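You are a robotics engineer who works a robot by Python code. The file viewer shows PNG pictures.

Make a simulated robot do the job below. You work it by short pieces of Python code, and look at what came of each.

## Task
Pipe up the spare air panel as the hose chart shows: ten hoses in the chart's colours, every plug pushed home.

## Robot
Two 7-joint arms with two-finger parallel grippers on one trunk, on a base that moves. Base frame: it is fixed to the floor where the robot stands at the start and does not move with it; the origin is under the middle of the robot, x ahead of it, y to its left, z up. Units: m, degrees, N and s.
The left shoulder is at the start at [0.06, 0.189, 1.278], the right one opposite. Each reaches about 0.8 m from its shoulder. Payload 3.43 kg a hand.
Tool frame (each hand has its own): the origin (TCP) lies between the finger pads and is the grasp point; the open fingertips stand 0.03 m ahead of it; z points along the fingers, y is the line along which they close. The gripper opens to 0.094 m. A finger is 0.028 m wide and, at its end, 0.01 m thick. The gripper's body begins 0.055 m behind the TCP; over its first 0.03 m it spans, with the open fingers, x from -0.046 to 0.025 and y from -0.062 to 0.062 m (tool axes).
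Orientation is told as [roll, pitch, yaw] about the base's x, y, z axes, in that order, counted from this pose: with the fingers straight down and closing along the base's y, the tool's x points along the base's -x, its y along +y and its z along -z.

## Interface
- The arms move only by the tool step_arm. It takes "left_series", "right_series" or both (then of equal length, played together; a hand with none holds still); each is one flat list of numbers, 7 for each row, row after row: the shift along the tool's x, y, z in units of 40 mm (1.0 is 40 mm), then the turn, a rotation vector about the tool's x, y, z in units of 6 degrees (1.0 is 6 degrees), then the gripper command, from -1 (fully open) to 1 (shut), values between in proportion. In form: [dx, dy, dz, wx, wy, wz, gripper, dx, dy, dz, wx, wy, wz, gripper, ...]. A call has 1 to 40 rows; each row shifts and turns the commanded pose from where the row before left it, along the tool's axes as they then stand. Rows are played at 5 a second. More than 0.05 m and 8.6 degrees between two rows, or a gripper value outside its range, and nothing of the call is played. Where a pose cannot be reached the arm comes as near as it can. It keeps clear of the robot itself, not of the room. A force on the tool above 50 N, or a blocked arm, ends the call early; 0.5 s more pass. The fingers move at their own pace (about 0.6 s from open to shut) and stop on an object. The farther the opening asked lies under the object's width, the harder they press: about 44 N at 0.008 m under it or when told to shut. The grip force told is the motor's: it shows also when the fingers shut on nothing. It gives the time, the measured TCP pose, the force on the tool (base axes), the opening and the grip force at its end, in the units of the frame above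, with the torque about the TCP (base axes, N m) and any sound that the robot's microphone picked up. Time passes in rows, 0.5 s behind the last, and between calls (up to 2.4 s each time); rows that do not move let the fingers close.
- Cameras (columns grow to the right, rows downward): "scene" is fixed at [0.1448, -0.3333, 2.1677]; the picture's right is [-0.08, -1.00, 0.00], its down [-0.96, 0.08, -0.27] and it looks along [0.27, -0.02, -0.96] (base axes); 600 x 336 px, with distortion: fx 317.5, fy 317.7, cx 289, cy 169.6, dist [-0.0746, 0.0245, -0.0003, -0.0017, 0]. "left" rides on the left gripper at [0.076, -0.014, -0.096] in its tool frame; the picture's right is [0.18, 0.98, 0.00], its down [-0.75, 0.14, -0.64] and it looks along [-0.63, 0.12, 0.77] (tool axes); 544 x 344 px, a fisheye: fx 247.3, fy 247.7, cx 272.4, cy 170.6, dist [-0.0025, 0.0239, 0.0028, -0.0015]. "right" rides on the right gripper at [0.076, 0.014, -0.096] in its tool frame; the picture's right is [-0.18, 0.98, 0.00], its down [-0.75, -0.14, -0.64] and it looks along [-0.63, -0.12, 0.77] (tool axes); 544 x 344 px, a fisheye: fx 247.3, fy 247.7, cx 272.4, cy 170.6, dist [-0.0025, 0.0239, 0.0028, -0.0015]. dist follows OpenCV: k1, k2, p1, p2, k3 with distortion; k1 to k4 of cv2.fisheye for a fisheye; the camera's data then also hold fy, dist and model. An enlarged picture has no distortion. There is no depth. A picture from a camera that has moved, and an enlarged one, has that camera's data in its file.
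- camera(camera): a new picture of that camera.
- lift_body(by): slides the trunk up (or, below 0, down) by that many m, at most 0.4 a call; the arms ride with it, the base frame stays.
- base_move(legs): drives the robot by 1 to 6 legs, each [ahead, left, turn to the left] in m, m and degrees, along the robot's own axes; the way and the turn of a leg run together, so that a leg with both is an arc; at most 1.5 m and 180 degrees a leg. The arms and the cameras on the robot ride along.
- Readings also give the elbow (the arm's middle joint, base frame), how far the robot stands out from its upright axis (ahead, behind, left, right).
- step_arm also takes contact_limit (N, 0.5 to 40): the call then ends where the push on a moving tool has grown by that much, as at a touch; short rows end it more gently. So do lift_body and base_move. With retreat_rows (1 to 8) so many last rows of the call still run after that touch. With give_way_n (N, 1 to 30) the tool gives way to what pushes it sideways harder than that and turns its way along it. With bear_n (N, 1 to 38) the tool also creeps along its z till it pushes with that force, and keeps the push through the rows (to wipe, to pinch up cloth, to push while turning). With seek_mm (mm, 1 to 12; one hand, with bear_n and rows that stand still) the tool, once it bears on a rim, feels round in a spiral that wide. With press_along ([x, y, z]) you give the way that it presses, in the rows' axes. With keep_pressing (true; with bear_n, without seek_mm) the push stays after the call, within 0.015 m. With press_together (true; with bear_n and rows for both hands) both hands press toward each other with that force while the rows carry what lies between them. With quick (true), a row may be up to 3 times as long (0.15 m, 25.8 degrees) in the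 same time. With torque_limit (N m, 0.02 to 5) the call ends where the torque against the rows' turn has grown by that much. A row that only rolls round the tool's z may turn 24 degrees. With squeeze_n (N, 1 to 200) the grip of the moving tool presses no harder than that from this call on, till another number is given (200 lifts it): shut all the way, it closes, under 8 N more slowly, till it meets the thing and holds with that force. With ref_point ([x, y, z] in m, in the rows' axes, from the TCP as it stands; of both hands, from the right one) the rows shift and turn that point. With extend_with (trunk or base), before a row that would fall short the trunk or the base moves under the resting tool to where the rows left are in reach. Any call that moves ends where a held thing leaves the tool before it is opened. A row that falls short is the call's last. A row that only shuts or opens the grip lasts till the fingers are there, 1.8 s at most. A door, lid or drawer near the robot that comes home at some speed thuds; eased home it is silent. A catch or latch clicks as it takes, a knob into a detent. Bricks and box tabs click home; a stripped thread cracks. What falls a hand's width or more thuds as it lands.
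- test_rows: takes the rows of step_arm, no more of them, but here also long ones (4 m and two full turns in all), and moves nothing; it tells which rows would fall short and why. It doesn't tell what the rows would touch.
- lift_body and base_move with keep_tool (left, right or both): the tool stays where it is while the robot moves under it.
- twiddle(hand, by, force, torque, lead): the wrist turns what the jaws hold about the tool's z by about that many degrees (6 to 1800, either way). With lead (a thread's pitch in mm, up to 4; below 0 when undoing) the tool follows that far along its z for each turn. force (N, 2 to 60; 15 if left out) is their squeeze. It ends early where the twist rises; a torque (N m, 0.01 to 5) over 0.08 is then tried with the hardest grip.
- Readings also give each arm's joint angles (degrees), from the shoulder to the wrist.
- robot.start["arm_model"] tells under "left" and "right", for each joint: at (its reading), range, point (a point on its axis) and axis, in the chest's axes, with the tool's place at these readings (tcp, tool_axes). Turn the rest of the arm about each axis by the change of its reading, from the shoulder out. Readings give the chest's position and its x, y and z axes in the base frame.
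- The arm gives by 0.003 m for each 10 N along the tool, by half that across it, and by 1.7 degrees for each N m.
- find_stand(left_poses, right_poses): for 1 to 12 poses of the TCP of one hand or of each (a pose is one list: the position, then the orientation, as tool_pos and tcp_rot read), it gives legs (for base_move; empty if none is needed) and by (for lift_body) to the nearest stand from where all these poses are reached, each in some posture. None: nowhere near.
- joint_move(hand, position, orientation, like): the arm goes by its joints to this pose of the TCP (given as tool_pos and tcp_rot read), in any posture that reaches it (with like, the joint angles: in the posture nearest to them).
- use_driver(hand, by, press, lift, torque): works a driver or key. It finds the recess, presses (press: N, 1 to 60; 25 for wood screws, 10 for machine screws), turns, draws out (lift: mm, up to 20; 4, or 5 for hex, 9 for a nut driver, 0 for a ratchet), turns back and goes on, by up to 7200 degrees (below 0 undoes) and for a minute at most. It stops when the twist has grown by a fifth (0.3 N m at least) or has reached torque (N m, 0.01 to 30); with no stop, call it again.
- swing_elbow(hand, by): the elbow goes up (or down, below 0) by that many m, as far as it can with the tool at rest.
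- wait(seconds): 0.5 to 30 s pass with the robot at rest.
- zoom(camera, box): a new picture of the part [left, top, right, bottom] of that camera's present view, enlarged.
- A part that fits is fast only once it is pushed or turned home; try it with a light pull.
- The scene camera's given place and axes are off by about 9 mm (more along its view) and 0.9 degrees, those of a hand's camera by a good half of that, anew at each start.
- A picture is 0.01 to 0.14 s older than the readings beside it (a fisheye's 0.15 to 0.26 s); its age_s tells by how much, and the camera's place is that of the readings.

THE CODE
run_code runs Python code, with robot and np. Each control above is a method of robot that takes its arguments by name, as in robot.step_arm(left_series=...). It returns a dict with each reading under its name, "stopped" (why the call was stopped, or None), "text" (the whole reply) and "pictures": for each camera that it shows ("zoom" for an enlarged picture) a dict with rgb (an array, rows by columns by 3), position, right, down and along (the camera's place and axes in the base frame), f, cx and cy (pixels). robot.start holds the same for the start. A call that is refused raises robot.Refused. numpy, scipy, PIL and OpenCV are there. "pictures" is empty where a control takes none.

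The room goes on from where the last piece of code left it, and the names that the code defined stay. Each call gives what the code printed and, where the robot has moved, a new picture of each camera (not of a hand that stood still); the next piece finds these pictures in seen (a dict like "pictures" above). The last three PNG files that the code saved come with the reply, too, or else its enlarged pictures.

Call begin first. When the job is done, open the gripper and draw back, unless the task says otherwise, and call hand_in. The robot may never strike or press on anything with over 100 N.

Request:
begin()

```text
The code runs in /workdir/runs/start0.
time: 0.0
left_tool_pos: [0.284, -0.032, 1.2255]
left_tcp_rot: [0.0, 0.0, 0.1]
left_force: [-0.2, -0.1, 0.4]
left_wrist_torque: [-0.01, 0.0, -0.01]
left_width: 0.0941
left_gripper_force: 0.1
left_joint angles: [-44.5, 11.1, -2.2, 122.8, 0.0, 48.2, 44.5]
left_elbow: [0.1192, 0.1264, 1.5829]
right_tool_pos: [0.1424, -0.4391, 1.2114]
right_tcp_rot: [0.1, 0.0, 0.0]
right_force: [-0.3, 1.3, 0.3]
right_wrist_torque: [-0.03, 0.03, -0.02]
right_width: 0.0939
right_gripper_force: 0.2
right_joint angles: [71.6, 2.0, 2.6, 132.7, 0.0, 42.7, -71.6]
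right_elbow: [0.079, -0.2376, 1.5917]
trunk travel left (down, up): [-0.85, 0.14]
robot x, y, heading: [0.0026, -0.0004, 0.0]
stands out: [0.338, 0.23, 0.28, 0.501]
chest position: [-0.0003, -0.0015, 1.2782]
chest axes: [[1.0, 0.0, -0.0002], [0.0, 1.0, 0.0011], [0.0002, -0.0011, 1.0]]
at 0 s; pictures: scene, right, left
```

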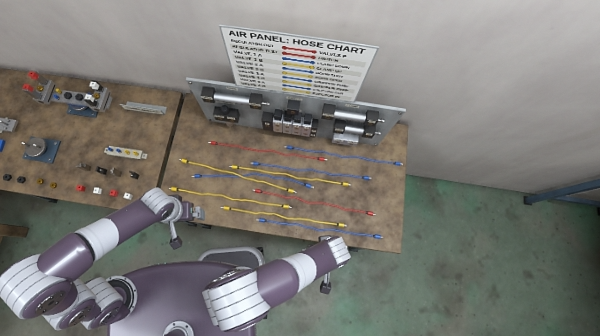

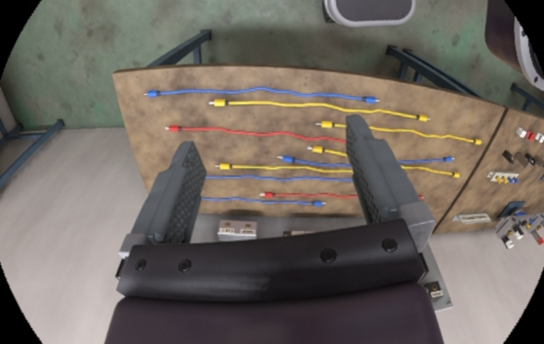

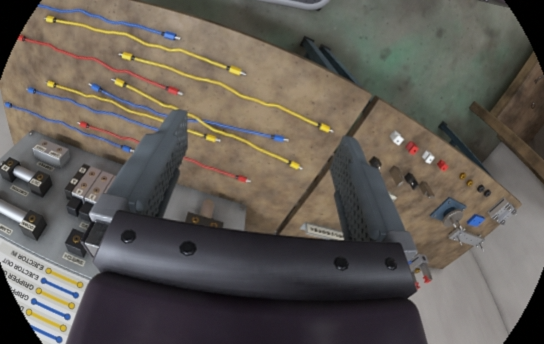

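```python
import numpy as np, cv2, json
from PIL import Image
print(robot.start.keys())
print({k:v for k,v in robot.start['pictures']['scene'].items() if k!='rgb'})
print({k:v for k,v in robot.start['pictures']['left'].items() if k!='rgb'})
print(robot.start['arm_model'])
for i,b in enumerate([[210,15,390,115],[180,70,410,160],[160,130,410,260]]):
    r=robot.zoom(camera='scene',box=b)
    p=r['pictures']['zoom']; print(p['rgb'].shape,{k:v for k,v in p.items() if k!='rgb'})
    Image.fromarray(p['rgb']).save(f'z{i}.png')
```

```text
dict_keys(['stopped', 'text', 'time', 'left_tool_pos', 'left_tcp_rot', 'left_force', 'left_wrist_torque', 'left_width', 'left_gripper_force', 'left_joint angles', 'left_elbow', 'right_tool_pos', 'right_tcp_rot', 'right_force', 'right_wrist_torque', 'right_width', 'right_gripper_force', 'right_joint angles', 'right_elbow', 'trunk travel left (down, up)', 'robot x, y, heading', 'stands out', 'chest position', 'chest axes', 'pictures', 'arm_model'])
{'position': array([ 0.1448, -0.3333,  2.1677]), 'right': array([-0.0812, -0.9967,  0.    ]), 'down': array([-0.9603,  0.0782, -0.2677]), 'along': array([ 0.2668, -0.0217, -0.9635]), 'f': 317.5, 'cx': 289.0, 'cy': 169.6, 'fy': 317.7, 'dist': array([-0.0746,  0.0245, -0.0003, -0.0017,  0.    ]), 'model': 'radial', 'age_s': 0.088}
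{'position': array([ 0.2085, -0.0476,  1.3222]), 'right': array([-0.1838,  0.9829,  0.0033]), 'down': array([0.7538, 0.1387, 0.6423]), 'along': array([ 0.6309,  0.1206, -0.7664]), 'f': 247.3, 'cx': 272.4, 'cy': 170.6, 'fy': 247.7, 'dist': array([-0.0025,  0.0239,  0.0028, -0.0015]), 'model': 'fisheye', 'age_s': 0.235}
{'left': {'at': [-44.54, 11.13, -2.16, 122.83, 0.0, 48.2, 44.53], 'range': [[-129.0, 129.0], [-18.0, 155.0], [-26.0, 95.0], [2.0, 147.0], [-164.0, 164.0], [-115.0, 55.0], [-172.0, 172.0]], 'point': [[0.0597, 0.1901, -0.0998], [0.0597, 0.1902, 0.0002], [0.0815, 0.1689, 0.156], [0.1235, 0.1277, 0.3075], [0.186, 0.0662, 0.2757], [0.2837, -0.0301, 0.1533], [0.2838, -0.0302, 0.0833]], 'axis': [[-0.0002, 0.0011, 1.0], [0.7014, 0.7127, -0.0006], [0.7014, 0.7127, -0.0006], [0.7014, 0.7127, -0.0006], [-0.5315, 0.5236, 0.6658], [0.7014, 0.7128, -0.0007], [-0.0002, 0.0012, 1.0]], 'slides': [False, False, False, False, False, False, False], 'tcp': [0.2838, -0.0304, -0.0517], 'tool_axes': [[-1.0, 0.0001, -0.0002], [0.0001, 1.0, -0.0012], [0.0002, -0.0012, -1.0]]}, 'right': {'at': [71.62, 2.04, 2.62, 132.67, 0.0, 42.67, -71.62], 'range': [[-129.0, 129.0], [-18.0, 155.0], [-26.0, 95.0], [2.0, 147.0], [-164.0, 164.0], [-115.0, 55.0], [-172.0, 172.0]], 'point': [[0.0597, -0.1875, -0.0994], [0.0597, -0.1874, 0.0006], [0.0614, -0.1926, 0.1593], [0.0764, -0.2375, 0.3148], [0.1029, -0.3174, 0.2747], [0.1422, -0.4358, 0.1396], [0.1423, -0.4359, 0.0696]], 'axis': [[0.0002, -0.0011, -1.0], [0.949, 0.3153, -0.0001], [0.949, 0.3153, -0.0001], [0.949, 0.3153, -0.0001], [0.2139, -0.6439, -0.7346], [0.949, 0.3153, -0.0001], [0.0002, -0.0011, -1.0]], 'slides': [False, False, False, False, False, False, False], 'tcp': [0.1423, -0.4361, -0.0654], 'tool_axes': [[-1.0, 0.0, -0.0002], [0.0,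 1.0, -0.0011], [0.0002, -0.0011, -1.0]]}}
(332, 600, 3) {'position': array([ 0.1448, -0.3333,  2.1677]), 'right': array([-0.0812, -0.9967,  0.    ]), 'down': array([-0.9603,  0.0782, -0.2677]), 'along': array([ 0.2668, -0.0217, -0.9635]), 'f': 1017.3, 'cx': 262.6, 'cy': 506.9, 'age_s': 0.088}
(332, 600, 3) {'position': array([ 0.1448, -0.3333,  2.1677]), 'right': array([-0.0812, -0.9967,  0.    ]), 'down': array([-0.9603,  0.0782, -0.2677]), 'along': array([ 0.2668, -0.0217, -0.9635]), 'f': 814.9, 'cx': 283.2, 'cy': 308.3, 'age_s': 0.088}
(332, 600, 3) {'position': array([ 0.1448, -0.3333,  2.1677]), 'right': array([-0.0812, -0.9967,  0.    ]), 'down': array([-0.9603,  0.0782, -0.2677]), 'along': array([ 0.2668, -0.0217, -0.9635]), 'f': 749.3, 'cx': 308.9, 'cy': 104.5, 'age_s': 0.088}
at 0 s; pictures: z0.png, z1.png, z2.png
```

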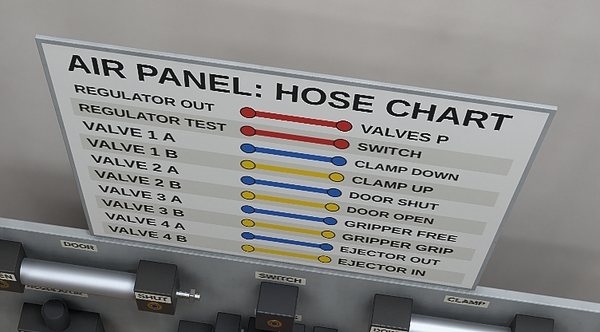

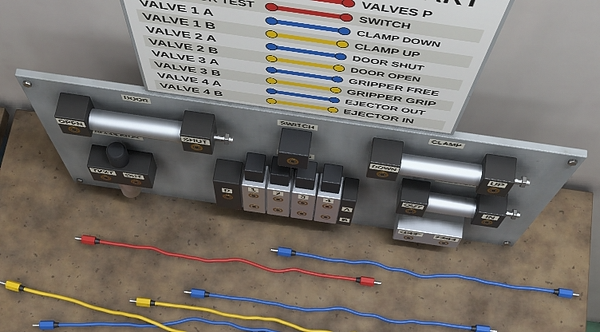

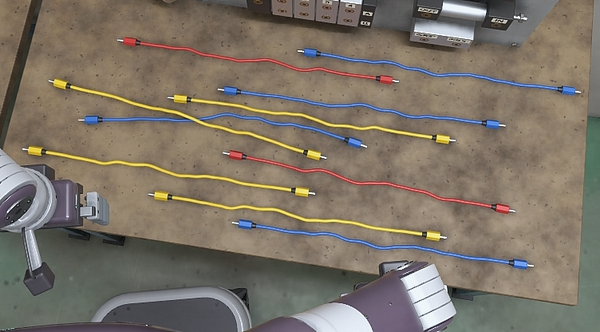

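```python
for i,b in enumerate([[190,80,280,135],[255,92,335,145],[320,95,400,150]]):
    r=robot.zoom(camera='scene',box=b)
    p=r['pictures']['zoom']; print(p['rgb'].shape,{k:v for k,v in p.items() if k!='rgb'})
    Image.fromarray(p['rgb']).resize((1200,664),Image.LANCZOS).save(f'z{i}.png')
```

```text
(332, 600, 3) {'position': array([ 0.1448, -0.3333,  2.1677]), 'right': array([-0.0812, -0.9967,  0.    ]), 'down': array([-0.9603,  0.0782, -0.2677]), 'along': array([ 0.2668, -0.0217, -0.9635]), 'f': 1882.3, 'cx': 623.1, 'cy': 536.9, 'age_s': 0.088}
(332, 600, 3) {'position': array([ 0.1448, -0.3333,  2.1677]), 'right': array([-0.0812, -0.9967,  0.    ]), 'down': array([-0.9603,  0.0782, -0.2677]), 'along': array([ 0.2668, -0.0217, -0.9635]), 'f': 1973.5, 'cx': 261.9, 'cy': 484.8, 'age_s': 0.088}
(332, 600, 3) {'position': array([ 0.1448, -0.3333,  2.1677]), 'right': array([-0.0812, -0.9967,  0.    ]), 'down': array([-0.9603,  0.0782, -0.2677]), 'along': array([ 0.2668, -0.0217, -0.9635]), 'f': 1882.3, 'cx': -126.1, 'cy': 448.1, 'age_s': 0.088}
at 0 s; pictures: z0.png, z1.png, z2.png
```

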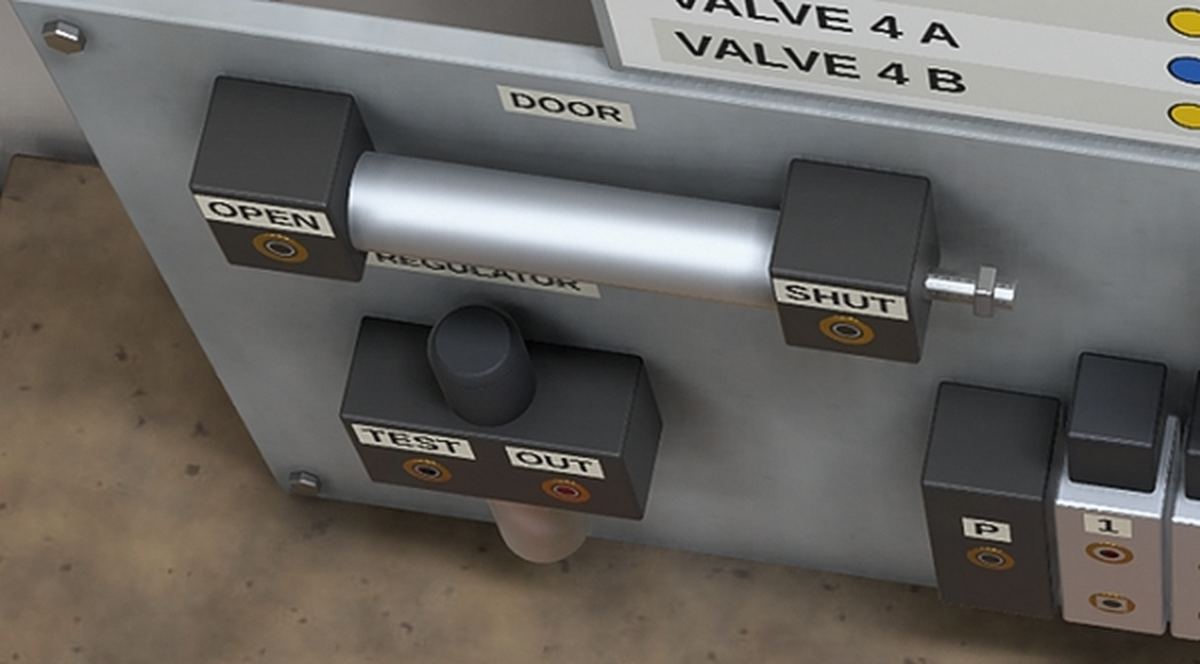

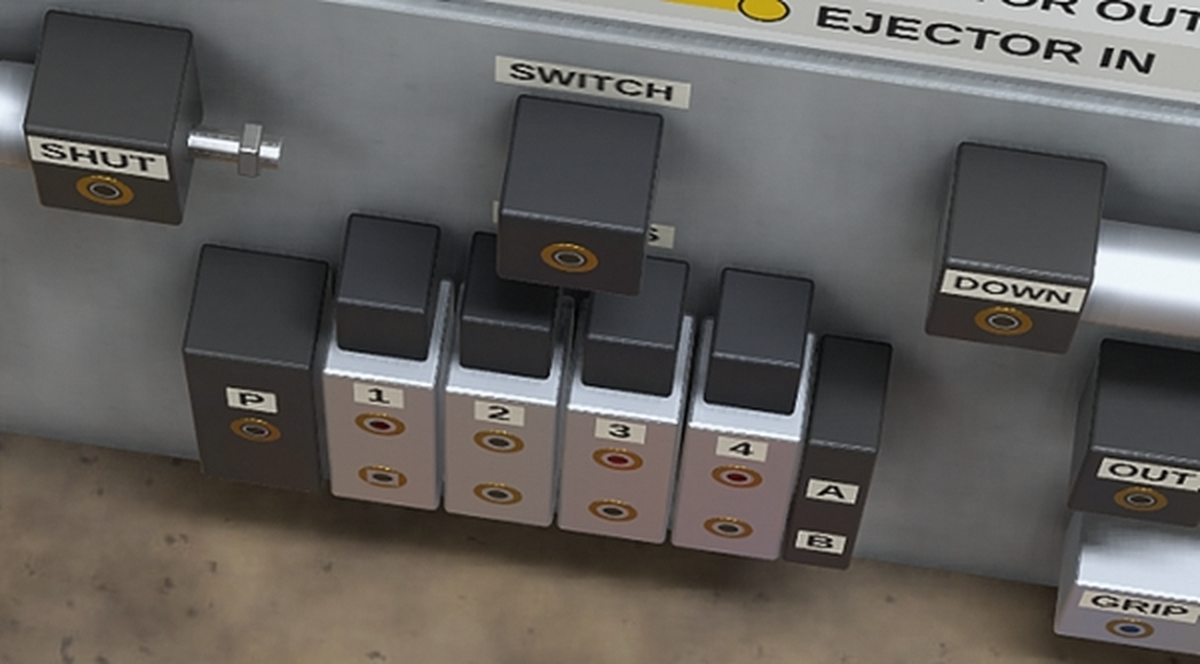

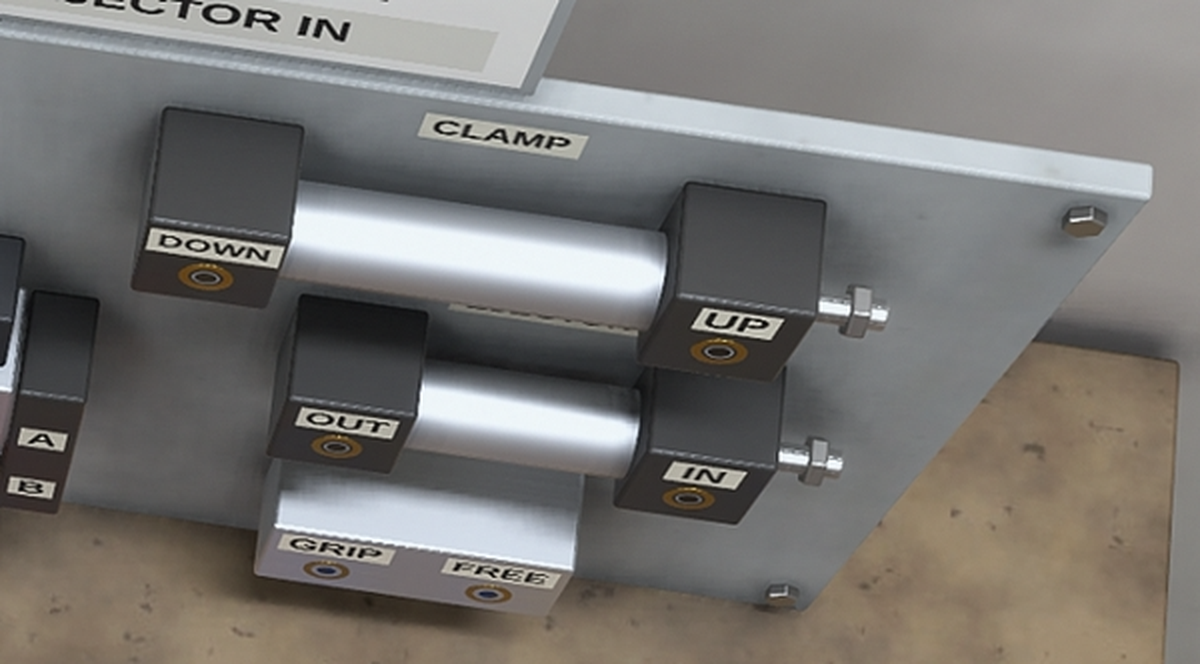

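```python
from scipy.spatial.transform import Rotation as Rot
import pickle
R0=np.array([[-1,0,0],[0,1,0],[0,0,-1.]])
def rpy2R(rpy): return Rot.from_euler('xyz',rpy,degrees=True).as_matrix()@R0
def R2rpy(R): return Rot.from_matrix(R@R0.T).as_euler('xyz',degrees=True)
def ray(p,uv):
    u,v=uv; x=(u-p['cx'])/p['f']; y=(v-p['cy'])/p.get('fy',p['f'])
    m=p.get('model')
    if m=='fisheye':
        k=p['dist']; rd=np.hypot(x,y); th=rd
        for _ in range(30):
            th=rd/(1+k[0]*th**2+k[1]*th**4+k[2]*th**6+k[3]*th**8)
        d=np.array([x/max(rd,1e-9)*np.sin(th),y/max(rd,1e-9)*np.sin(th),np.cos(th)])
    elif m=='radial':
        q=cv2.undistortPoints(np.array([[[x,y]]],float),np.eye(3),np.array(p['dist']))[0,0]
        d=np.array([q[0],q[1],1.])
    else: d=np.array([x,y,1.])
    M=np.array([p['right'],p['down'],p['along']]).T
    d=M@d
    return np.array(p['position']),d/np.linalg.norm(d)
def proj(p,X):
    M=np.array([p['right'],p['down'],p['along']])
    d=M@(np.array(X)-p['position']); m=p.get('model')
    if m=='fisheye':
        k=p['dist']; r=np.hypot(d[0],d[1]); th=np.arctan2(r,d[2])
        rd=th*(1+k[0]*th**2+k[1]*th**4+k[2]*th**6+k[3]*th**8)
        x,y=d[0]/max(r,1e-9)*rd,d[1]/max(r,1e-9)*rd
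    elif m=='radial':
        q=cv2.projectPoints(d.reshape(1,1,3),np.zeros(3),np.zeros(3),np.eye(3),np.array(p['dist']))[0][0,0]; x,y=q
    else: x,y=d[0]/d[2],d[1]/d[2]
    return np.array([x*p['f']+p['cx'],y*p.get('fy',p['f'])+p['cy']])
def tri(rays):
    A=np.zeros((3,3));b=np.zeros(3)
    for o,d in rays:
        P=np.eye(3)-np.outer(d,d);A+=P;b+=P@o
    X=np.linalg.solve(A,b)
    return X,[float(np.linalg.norm(np.cross(X-o,d))) for o,d in rays]
def hit(p,uv,z):
    o,d=ray(p,uv); return o+d*(z-o[2])/d[2]
np.set_printoptions(precision=4,suppress=True,linewidth=160)
S=robot.start['pictures']
# near-side blue hose ends, yellow
for name,s,l,r in [('blueL',(260,220),(172,36),(371,100)),('blueR',(378,236),None,(153,93)),('yel',(174,189),(323,127),(477,141)),('yel2',(184,160),(293,164),(455,174)),('red',(213,144),(243,178),None)]:
    rays=[ray(S['scene'],s)]+([ray(S['left'],l)] if l else [])+([ray(S['right'],r)] if r else [])
    print(name,tri(rays))
r=robot.zoom(camera='left',box=[190,40,340,150]);Image.fromarray(r['pictures']['zoom']['rgb']).resize((1088,688),Image.LANCZOS).save('z0.png')
r=robot.zoom(camera='right',box=[140,70,260,150]);Image.fromarray(r['pictures']['zoom']['rgb']).resize((1088,688),Image.LANCZOS).save('z1.png')
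r=robot.zoom(camera='scene',box=[160,150,240,200]);Image.fromarray(r['pictures']['zoom']['rgb']).resize((1200,664),Image.LANCZOS).save('z2.png')
```

```text
blueL (array([ 0.3105, -0.2344,  0.811 ]), [0.0116841514441664, 0.0035215424743619763, 0.008719525310470518])
blueR (array([ 0.1965, -0.7125,  0.8287]), [0.002631279677407108, 0.0026312796774072443])
yel (array([0.4776, 0.1382, 0.8043]), [0.011171218916102699, 0.008096225715975857, 0.004007771321118182])
yel2 (array([0.608 , 0.0942, 0.8004]), [0.012348283804830716, 0.008996152967485552, 0.004245935834462494])
red (array([ 0.6603, -0.0377,  0.8265]), [0.005735733437853637, 0.0057357334378536195])
at 0 s; pictures: z0.png, z1.png, z2.png
```

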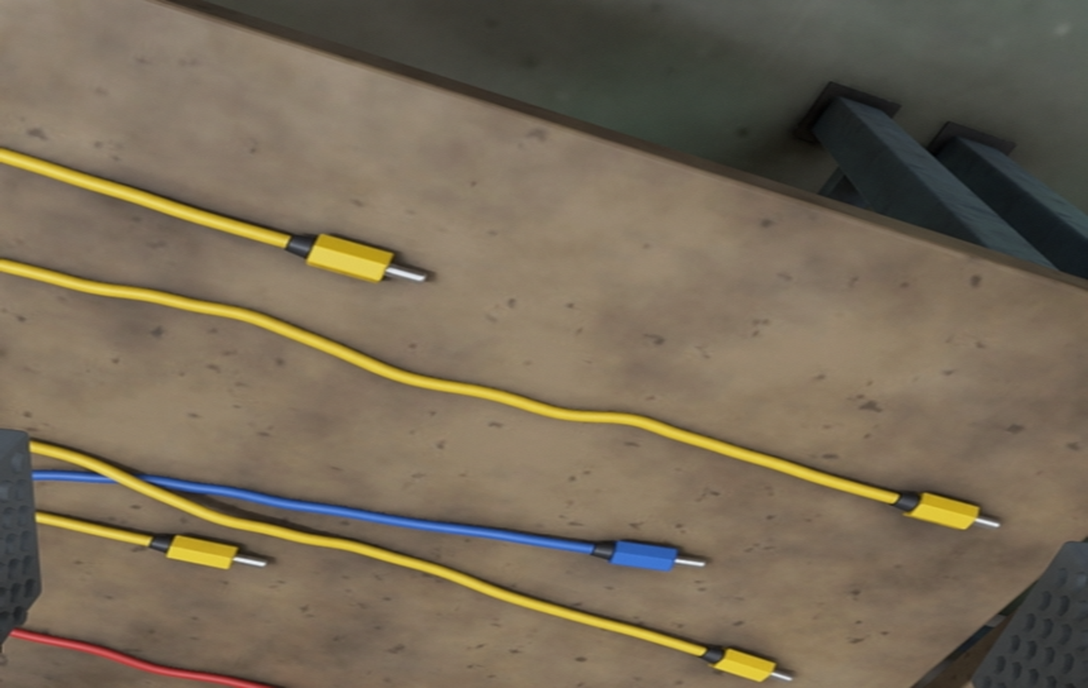

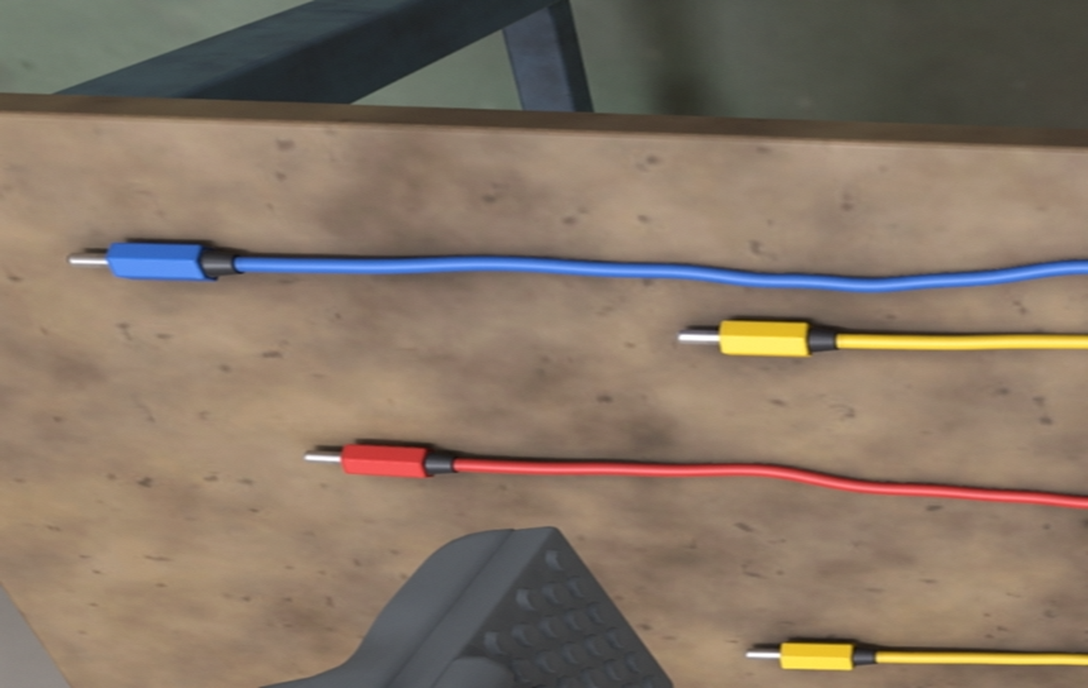

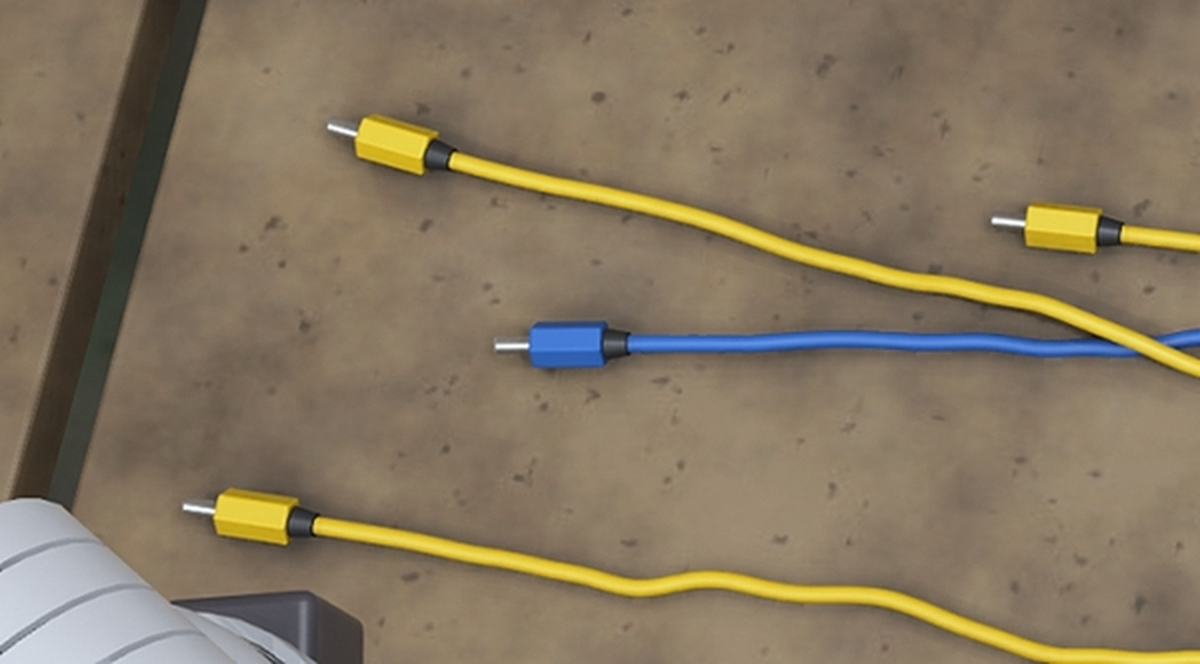

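```python
sc=S['scene']
def zp(f,cx,cy,base=sc,s=2):
    d={k:base[k] for k in ['position','right','down','along']}; d.update(f=f*s,cx=(cx+.5)*s-.5,cy=(cy+.5)*s-.5); return d
Z0=zp(1882.3,623.1,536.9);Z1=zp(1973.5,261.9,484.8);Z2=zp(1882.3,-126.1,448.1)
zt=0.81
A=hit(Z0,(285,490),zt);B=hit(Z2,(808,610),zt);print(A,B,np.linalg.norm(A-B),np.degrees(np.arctan2(*(A-B)[[1,0]])))
for uv in [(401,254),(409,124),(185,93),(160,190)]: print('bench',hit(sc,uv,zt))
t=(A-B)/np.linalg.norm(A-B); n=np.array([t[1],-t[0],0]); print(t,n)
def hitpl(p,uv,P,n):
    o,d=ray(p,uv); return o+d*((P-o)@n)/(d@n)
C=(A+B)/2
for nm,Z,uv in [('topR',Z2,(1150,197)),('OPEN',Z0,(280,248)),('SHUT',Z0,(846,329)),('TEST',Z0,(427,470)),('ROUT',Z0,(566,491)),('P',Z1,(255,430)),('1A',Z1,(380,425)),('1B',Z1,(383,476)),('2A',Z1,(499,442)),('4A',Z1,(737,477)),('4B',Z1,(728,528)),('SW',Z1,(569,258)),('DOWN',Z2,(206,277)),('UP',Z2,(718,351)),('EOUT',Z2,(336,446)),('EIN',Z2,(688,498)),('GRIP',Z2,(326,570)),('FREE',Z2,(488,594))]:
    X=hitpl(Z,uv,C-(0.0 if nm=='topR' else 0.045)*n,n); print(nm,X,(X-C)@t)
print(robot.test_rows.__doc__)
```

```text
[ 0.7877 -0.0082  0.81  ] [ 0.6013 -0.777   0.81  ] 0.7911264429144165 76.36635238976325
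bench [ 0.1166 -0.8026  0.81  ]
bench [ 0.6959 -0.9428  0.81  ]
bench [0.9423 0.1034 0.81  ]
bench [0.4739 0.2099 0.81  ]
[0.2357 0.9718 0.    ] [ 0.9718 -0.2357  0.    ]
topR [ 0.6004 -0.7805  1.1646] -0.399117838323786
OPEN [ 0.7237 -0.0812  1.1168] 0.3095408615289052
SHUT [ 0.6819 -0.2538  1.1174] 0.13188776348042686
TEST [ 0.7208 -0.0933  0.9589] 0.2970559757350247
ROUT [ 0.7092 -0.1413  0.9584] 0.24768559135163065
P [ 0.6739 -0.2866  0.9531] 0.09810430366172403
1A [ 0.6638 -0.3282  0.9727] 0.05532284518494974
1B [ 0.6639 -0.3277  0.9295] 0.055837730232537776
2A [ 0.6545 -0.3665  0.973 ] 0.01594017987406426
4A [ 0.636  -0.4427  0.9729] -0.06250344510154278
4B [ 0.6362 -0.442   0.9284] -0.061777227399431624
SW [ 0.6494 -0.3874  1.116 ] -0.005596871930259396
DOWN [ 0.6194 -0.5114  1.1163] -0.133177924627543
UP [ 0.5827 -0.6628  1.1163] -0.2889407542425759
EOUT [ 0.606  -0.5665  1.0038] -0.18991080242283148
EIN [ 0.5784 -0.6804  1.0033] -0.3070705414545724
GRIP [ 0.6029 -0.5794  0.8922] -0.2031702995455376
FREE [ 0.5891 -0.6364  0.8921] -0.2618009463775819
None
at 0 s; pictures: none, as the robot has not moved
```

```python
import time
AM=robot.start['arm_model']
def fk(h,q,full=False):
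    m=AM[h]; T=np.eye(4); pts=[];axs=[]
    for i in range(7):
        a=np.array(m['axis'][i]);a/=np.linalg.norm(a);p=np.array(m['point'][i])
        pts.append(T[:3,:3]@p+T[:3,3]);axs.append(T[:3,:3]@a)
        R=cv2.Rodrigues(a*np.radians(q[i]-m['at'][i]))[0];Ti=np.eye(4);Ti[:3,:3]=R;Ti[:3,3]=p-R@p;T=T@Ti
    P=T[:3,:3]@np.array(m['tcp'])+T[:3,3];R=T[:3,:3]@np.array(m['tool_axes']).T
    return (P,R,np.array(pts),np.array(axs)) if full else (P,R)
def ik(h,P,R,q0,marg=3,it=100):
    rg=np.array(AM[h]['range']);q=np.array(q0,float)
    for _ in range(it):
        p,r,pts,ax=fk(h,q,True)
        e=np.r_[P-p,0.2*Rot.from_matrix(R@r.T).as_rotvec()]
        if np.linalg.norm(e)<2e-4: return q,True
        J=np.vstack([np.cross(ax,p-pts).T,0.2*ax.T])
        for k in range(3):
            dq=np.degrees(J.T@np.linalg.solve(J@J.T+1e-4*np.eye(6),e))
            bad=((q<=rg[:,0]+marg)&(dq<0))|((q>=rg[:,1]-marg)&(dq>0))
            if not bad.any():break
            J[:,bad]=0
        dq*=min(1,15/np.abs(dq).max()); q=np.clip(q+dq,rg[:,0]+marg,rg[:,1]-marg)
    return q,False
def toolR(yaw,pitch,top=True,roll=0):
    # tool z heading yaw, pitch below horizontal; camera on top or below; roll about the horizontal heading
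    c,s=np.cos(np.radians(pitch)),np.sin(np.radians(pitch))
    z=np.array([c,0,-s]);x=np.array([s,0,c])*(1 if top else -1);y=np.cross(z,x)
    return Rot.from_euler('z',yaw,degrees=True).as_matrix()@Rot.from_euler('x',roll,degrees=True).as_matrix()@np.array([x,y,z]).T
st=robot.start
def upd(r):
    global st
    if 'left_tool_pos' in r: st=r
    return r
def pose(h): return np.array(st[h+'_tool_pos']),rpy2R(st[h+'_tcp_rot'])
G={'left':-1.,'right':-1.}
def rows_for(P,R,wps,g,step=0.03,ang=6,n=None):
    rows=[]
    for i,(P1,R1) in enumerate(wps):
        w=Rot.from_matrix(R.T@R1).as_rotvec()
        k=n[i] if n else max(1,int(np.ceil(max(np.linalg.norm(P1-P)/step,np.degrees(np.linalg.norm(w))/ang))))
        d=(P1-P)/k;dR=Rot.from_rotvec(w/k).as_matrix()
        for j in range(k):
            rows.append(list(R.T@d/0.04)+list(np.degrees(w/k)/6)+[g]);R=R@dR
        P=P1;R=R1
    return rows
def flat(rows): return [float(x) for r in rows for x in r]
# hose ends
ZH=zp(749.3,308.9,104.5,s=1)
H0={'R1':[(129,42),(386,79)],'B1':[(310,52),(568,91)],'B2':[(230,91),(492,124)],'Y1':[(180,99),(443,139)],'Y2':[(61,85),(314,156)],'B3':[(92,120),(354,143)],'R2':[(235,155),(502,208)],'Y3':[(35,151),(302,193)],'Y4':[(161,197),(433,236)],'B4':[(245,224),(520,264)]}
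for k,(a,b) in H0.items():
    a=hit(ZH,a,0.818);b=hit(ZH,b,0.818);print(k,np.round([(a-C)@n,(a-C)@t,(b-C)@n,(b-C)@t],3),round(np.linalg.norm(a-b),3))
# camera-on-top reach in chest frame
for y in [0.35,0.25,0.19,0.1,0,-0.1]:
  for z in [0.9,1.12]:
    q,ok=ik('left',np.array([0.66,y,z-1.278]),toolR(0,35),[0,50,10,70,-60,-30,-120]);q2,ok2=ik('left',np.array([0.66,y,z-1.278]),toolR(0,35),[0,50,10,70,60,-30,120])
    print(y,z,ok,q.round(),ok2,q2.round())
```

```text
R1 [-0.109  0.346 -0.106 -0.149] 0.495
B1 [-0.075  0.001 -0.076 -0.49 ] 0.491
B2 [-0.175  0.137 -0.162 -0.355] 0.492
Y1 [-0.205  0.227 -0.204 -0.268] 0.495
Y2 [-0.213  0.454 -0.273 -0.038] 0.495
B3 [-0.27   0.38  -0.238 -0.107] 0.488
R2 [-0.294  0.106 -0.315 -0.387] 0.493
Y3 [-0.344  0.47  -0.344 -0.027] 0.497
Y4 [-0.391  0.224 -0.384 -0.27 ] 0.494
B4 [-0.415  0.065 -0.408 -0.427] 0.492
0.35 0.9 True [  20.   80.   22.   51.  -34.  -30. -162.] False [ 15.  94. -12.  77.  -4. -33. 169.]
0.35 1.12 True [  20.   44.   21.   78.  -48.  -22. -146.] True [ 20.  26.  86.   5.  60.  19. 109.]
0.25 0.9 True [   8.   67.   56.   25.  -17.  -23. -169.] False [  5.  67.  67.   5.   7. -14. 169.]
0.25 1.12 True [   8.   36.   31.   78.  -19.  -20. -167.] False [  8.  21.  92.   5.  38.  11. 138.]
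0.19 0.9 False [   1.   67.   68.    5.  -12.  -15. -169.] False [ -1.  67.  68.   5.  12. -15. 169.]
0.19 1.12 True [  -0.   16.   86.   23.  -11.   -0. -169.] True [ -0.  16.  85.  25.  11.  -1. 169.]
0.1 0.9 False [  -8.   68.   65.    5.   -6.  -13. -169.] True [-12.  72.  38.  44.  20. -29. 169.]
0.1 1.12 True [ -12.   20.   92.    7.  -55.   12. -119.] True [-12.  38.  28.  79.  28. -21. 161.]
0 0.9 False [ -18.   95.  -12.   75.    6.  -31. -169.] True [-24.  83.  18.  49.  42. -29. 156.]
0 1.12 False [ -17.   60.  -12.   97.    2.  -19. -169.] True [-24.  47.  17.  76.  57. -23. 139.]
-0.1 0.9 False [ -27.  101.  -19.   69.   12.  -26. -169.] True [-34. 102.  -2.  36.  79. -28. 123.]
-0.1 1.12 False [ -25.   68.  -19.   91.    8.  -15. -169.] True [-34.  60.   5.  67.  87. -27. 115.]
at 0 s; pictures: none, as the robot has not moved
```

```python
tgt=(C-0.79*n)[:2];print(tgt)
p0=np.array([0.0026-0.04,-0.0004]);d=tgt-p0
r=upd(robot.base_move(legs=[[-0.04,0,0],[0,0,-13.6],[float(d@n[:2]),float(d@t[:2]),0]]));print(r['text'])
```

```text
[-0.0732 -0.2064]
time: 3.5
left_tool_pos: [0.1889, -0.3123, 1.2255]
left_tcp_rot: [0.2, -0.1, -14.5]
left_force: [-0.1, 0.0, 0.0]
left_wrist_torque: [0.04, 0.01, -0.02]
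left_width: 0.0941
left_gripper_force: 0.0
left_joint angles: [-44.6, 11.2, -2.2, 122.7, -0.1, 48.3, 44.6]
left_elbow: [0.0748, -0.1169, 1.5824]
right_tool_pos: [-0.0498, -0.6701, 1.2091]
right_tcp_rot: [0.2, 0.1, -14.5]
right_force: [0.0, 0.2, -0.3]
right_wrist_torque: [0.02, 0.0, -0.01]
right_width: 0.0939
right_gripper_force: 0.1
right_joint angles: [71.7, 2.1, 2.7, 132.6, 0.0, 42.7, -71.7]
right_elbow: [-0.0637, -0.4573, 1.5921]
trunk travel left (down, up): [-0.85, 0.14]
robot x, y, heading: [-0.0781, -0.1998, -14.4]
stands out: [0.339, 0.241, 0.279, 0.503]
chest position: [-0.0784, -0.2109, 1.2776]
chest axes: [[0.9684, -0.2495, -0.0004], [0.2495, 0.9684, 0.0024], [-0.0003, -0.0024, 1.0]]
at 4 s; pictures: scene, right, left
```

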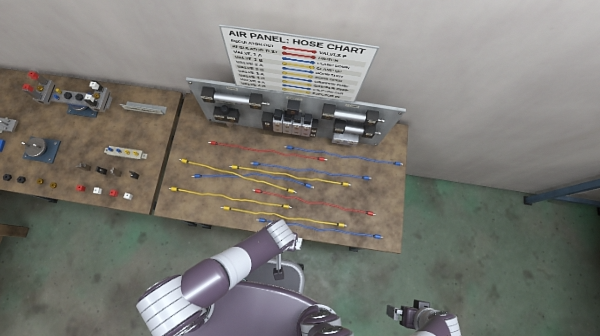

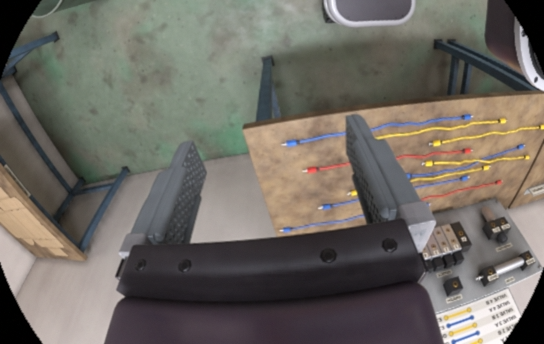

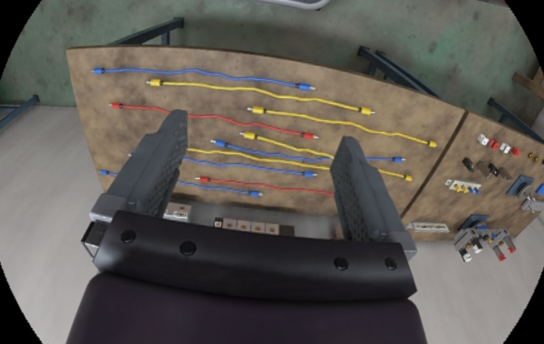

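```python
PO=np.array([C[0],C[1],0.]);PYAW=-13.6
def setframe():
    global PR
    PR=Rot.from_euler('z',PYAW,degrees=True).as_matrix()
setframe()
def W(*p): 
    p=np.array(p[0] if len(p)==1 else p,float); return PO+PR@p
def L(X): return PR.T@(np.array(X)-PO)
def TR(yaw,pitch,top=True,roll=0): return toolR(yaw+PYAW,pitch,top,roll)
def brief(r=None,hs=('left','right')):
    r=r or st
    for h in hs:
        print(h,'L',L(r[h+'_tool_pos']),'rot',r[h+'_tcp_rot'],'F',(PR.T@np.array(r[h+'_force'])).round(1),'w',r[h+'_width'],'gf',r[h+'_gripper_force'],'q',np.round(r[h+'_joint angles']))
    if r.get('stopped'):print('STOPPED',r['stopped'])
    ex={k:v for k,v in r.items() if k not in robot.start}
    if ex:print(ex)
def plan(tg,g=None,step=0.03,ang=6):
    # tg: {hand:[(P,R),...]}; same number of waypoints for both hands
    g=g or {}
    m=len(next(iter(tg.values())));ns=[1]*m
    for h,w in tg.items():
        P,R=pose(h)
        for i,(P1,R1) in enumerate(w):
            a=np.degrees(np.linalg.norm(Rot.from_matrix(R.T@R1).as_rotvec()))
            ns[i]=max(ns[i],int(np.ceil(max(np.linalg.norm(P1-P)/step,a/ang))));P,R=P1,R1
    return {h:rows_for(*pose(h),w,g.get(h,G[h]),n=ns) for h,w in tg.items()}
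def test(tg,**k):
    rows=plan(tg,step=k.get('step',0.04),ang=k.get('ang',8))
    r=robot.test_rows(**{h+'_series':flat(v) for h,v in rows.items()});return r
def move(tg,g=None,step=0.03,ang=6,**kw):
    rows=plan(tg,g,step,ang);N=len(next(iter(rows.values())))
    if g: G.update(g)
    for s in range(0,N,40):
        r=upd(robot.step_arm(**{h+'_series':flat(v[s:s+40]) for h,v in rows.items()},**kw))
        if r['stopped']: print('STOPPED:',r['stopped']);break
    return r
def err(h,P,R):
    p,r=pose(h);return (PR.T@(p-P)*1000).round(1),np.degrees(PR.T@Rot.from_matrix(r@R.T).as_rotvec()).round(2)
tg={'left':[(W(-0.40,0.17,1.15),TR(0,60,False)),(W(-0.27,0.17,1.05),TR(0,40,False))],'right':[(W(-0.50,-0.30,1.18),TR(0,70,False)),(W(-0.27,-0.17,1.05),TR(0,40,False))]}
r=test(tg);print(r['text'])
```

```text
left hand would fall short: row 8, 13 (row 8: joint 2 at its end (1 is at the shoulder); short by 0.018 m and 2.0 degrees; another posture of the arm reaches the last pose; with extend_with the robot looks for a place from which the rows are in reach)
right hand would fall short: row 13, 14, 15 (row 13: joint 2, 5 at its end (1 is at the shoulder); short by 0.025 m and 3.0 degrees; another posture of the arm reaches the last pose; with extend_with the robot looks for a place from which the rows are in reach)
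at 4 s; pictures: scene
```

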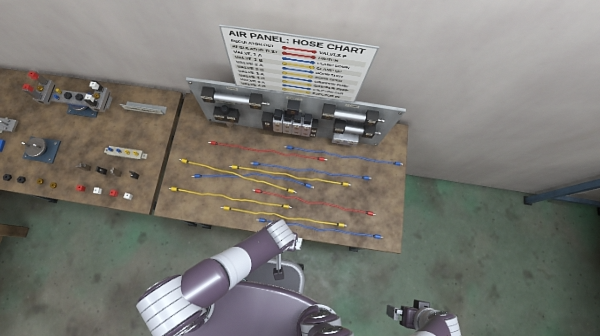

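```python
def chest(): return np.array(st['chest position']),np.array(st['chest axes']).T
def ikw(h,P,R,q0,**k):
    c,A=chest();return ik(h,A.T@(P-c),A.T@R,q0,**k)
def jm(h,P,R,like=None):
    kw={} if like is None else {'like':[float(x) for x in like]}
    r=upd(robot.joint_move(hand=h,position=[float(x) for x in P],orientation=[float(x) for x in R2rpy(R)],**kw))
    if r['stopped']:print('STOPPED',r['stopped'])
    return r
for h,y in [('left',0.15),('right',-0.15)]:
    P,R=W(-0.27,y,1.03),TR(0,35,False)
    q,ok=ikw(h,P,R,[0,20,10,110,0,-20,0]);print(q.round(),ok)
    r=jm(h,P,R,q);print(err(h,P,R))
brief()
```

```text
[ -6.  42.  28. 111.   7. -56.   0.] True
(array([ 1.1,  0.1, -0.9]), array([ 0.17, -0.2 ,  0.15]))
[ -9.  42.  28. 110.   8. -55.   0.] True
(array([ 1.3, -0.1, -0.4]), array([ 0.12,  0.1 , -0.24]))
left L [-0.2697  0.1506  1.0293] rot [0.1, -55.0, -13.7] F [-0.2  0.7 -0.9] w 0.0941 gf 0.0 q [ -6.  42.  27. 112.   7. -56.   0.]
right L [-0.2687 -0.1501  1.0296] rot [0.2, -54.9, -14.0] F [-0.6 -0.   0.4] w 0.0939 gf 0.1 q [ -9.  40.  30. 109.   9. -54.  -0.]
at 8 s; pictures: scene, right, left
```

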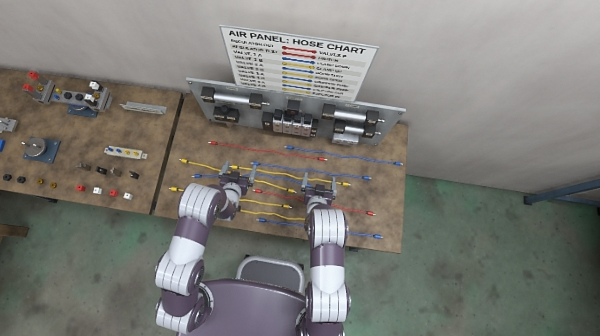

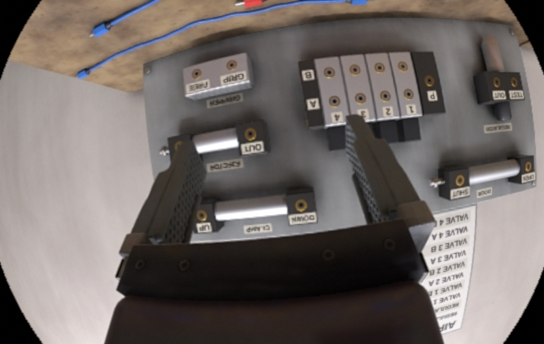

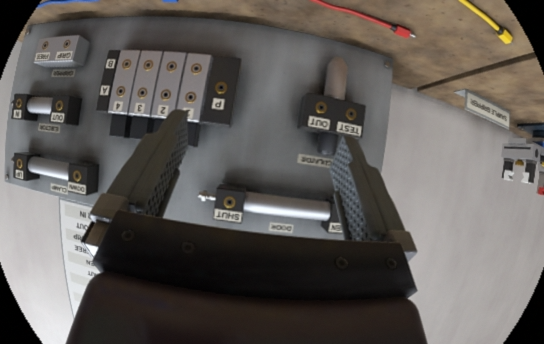

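```python
def zm(cam,box): return robot.zoom(camera=cam,box=[int(round(x)) for x in box])['pictures']['zoom']
def save(p,name,s=2,rot=False):
    im=Image.fromarray(p['rgb'] if isinstance(p,dict) else p)
    if rot: im=im.rotate(180)
    im.resize((int(im.width*s),int(im.height*s)),Image.LANCZOS).save(name)
a=zm('right',[295,35,455,135]);save(a,'z0.png',rot=True)
b=zm('right',[150,45,330,160]);save(b,'z1.png',rot=True)
c=zm('right',[310,55,370,93]);save(c,'z2.png',rot=True)
print({k:v for k,v in c.items() if k!='rgb'},c['rgb'].shape)
```

```text
{'position': array([ 0.2822, -0.4309,  1.0216]), 'right': array([0.339 , 0.9283, 0.1525]), 'down': array([-0.1241, -0.1166,  0.9855]), 'along': array([ 0.9326, -0.353 ,  0.0757]), 'f': 1859.4, 'cx': -294.5, 'cy': 1070.7, 'age_s': 0.2} (544, 544, 3)
at 8 s; pictures: z0.png, z1.png, z2.png
```

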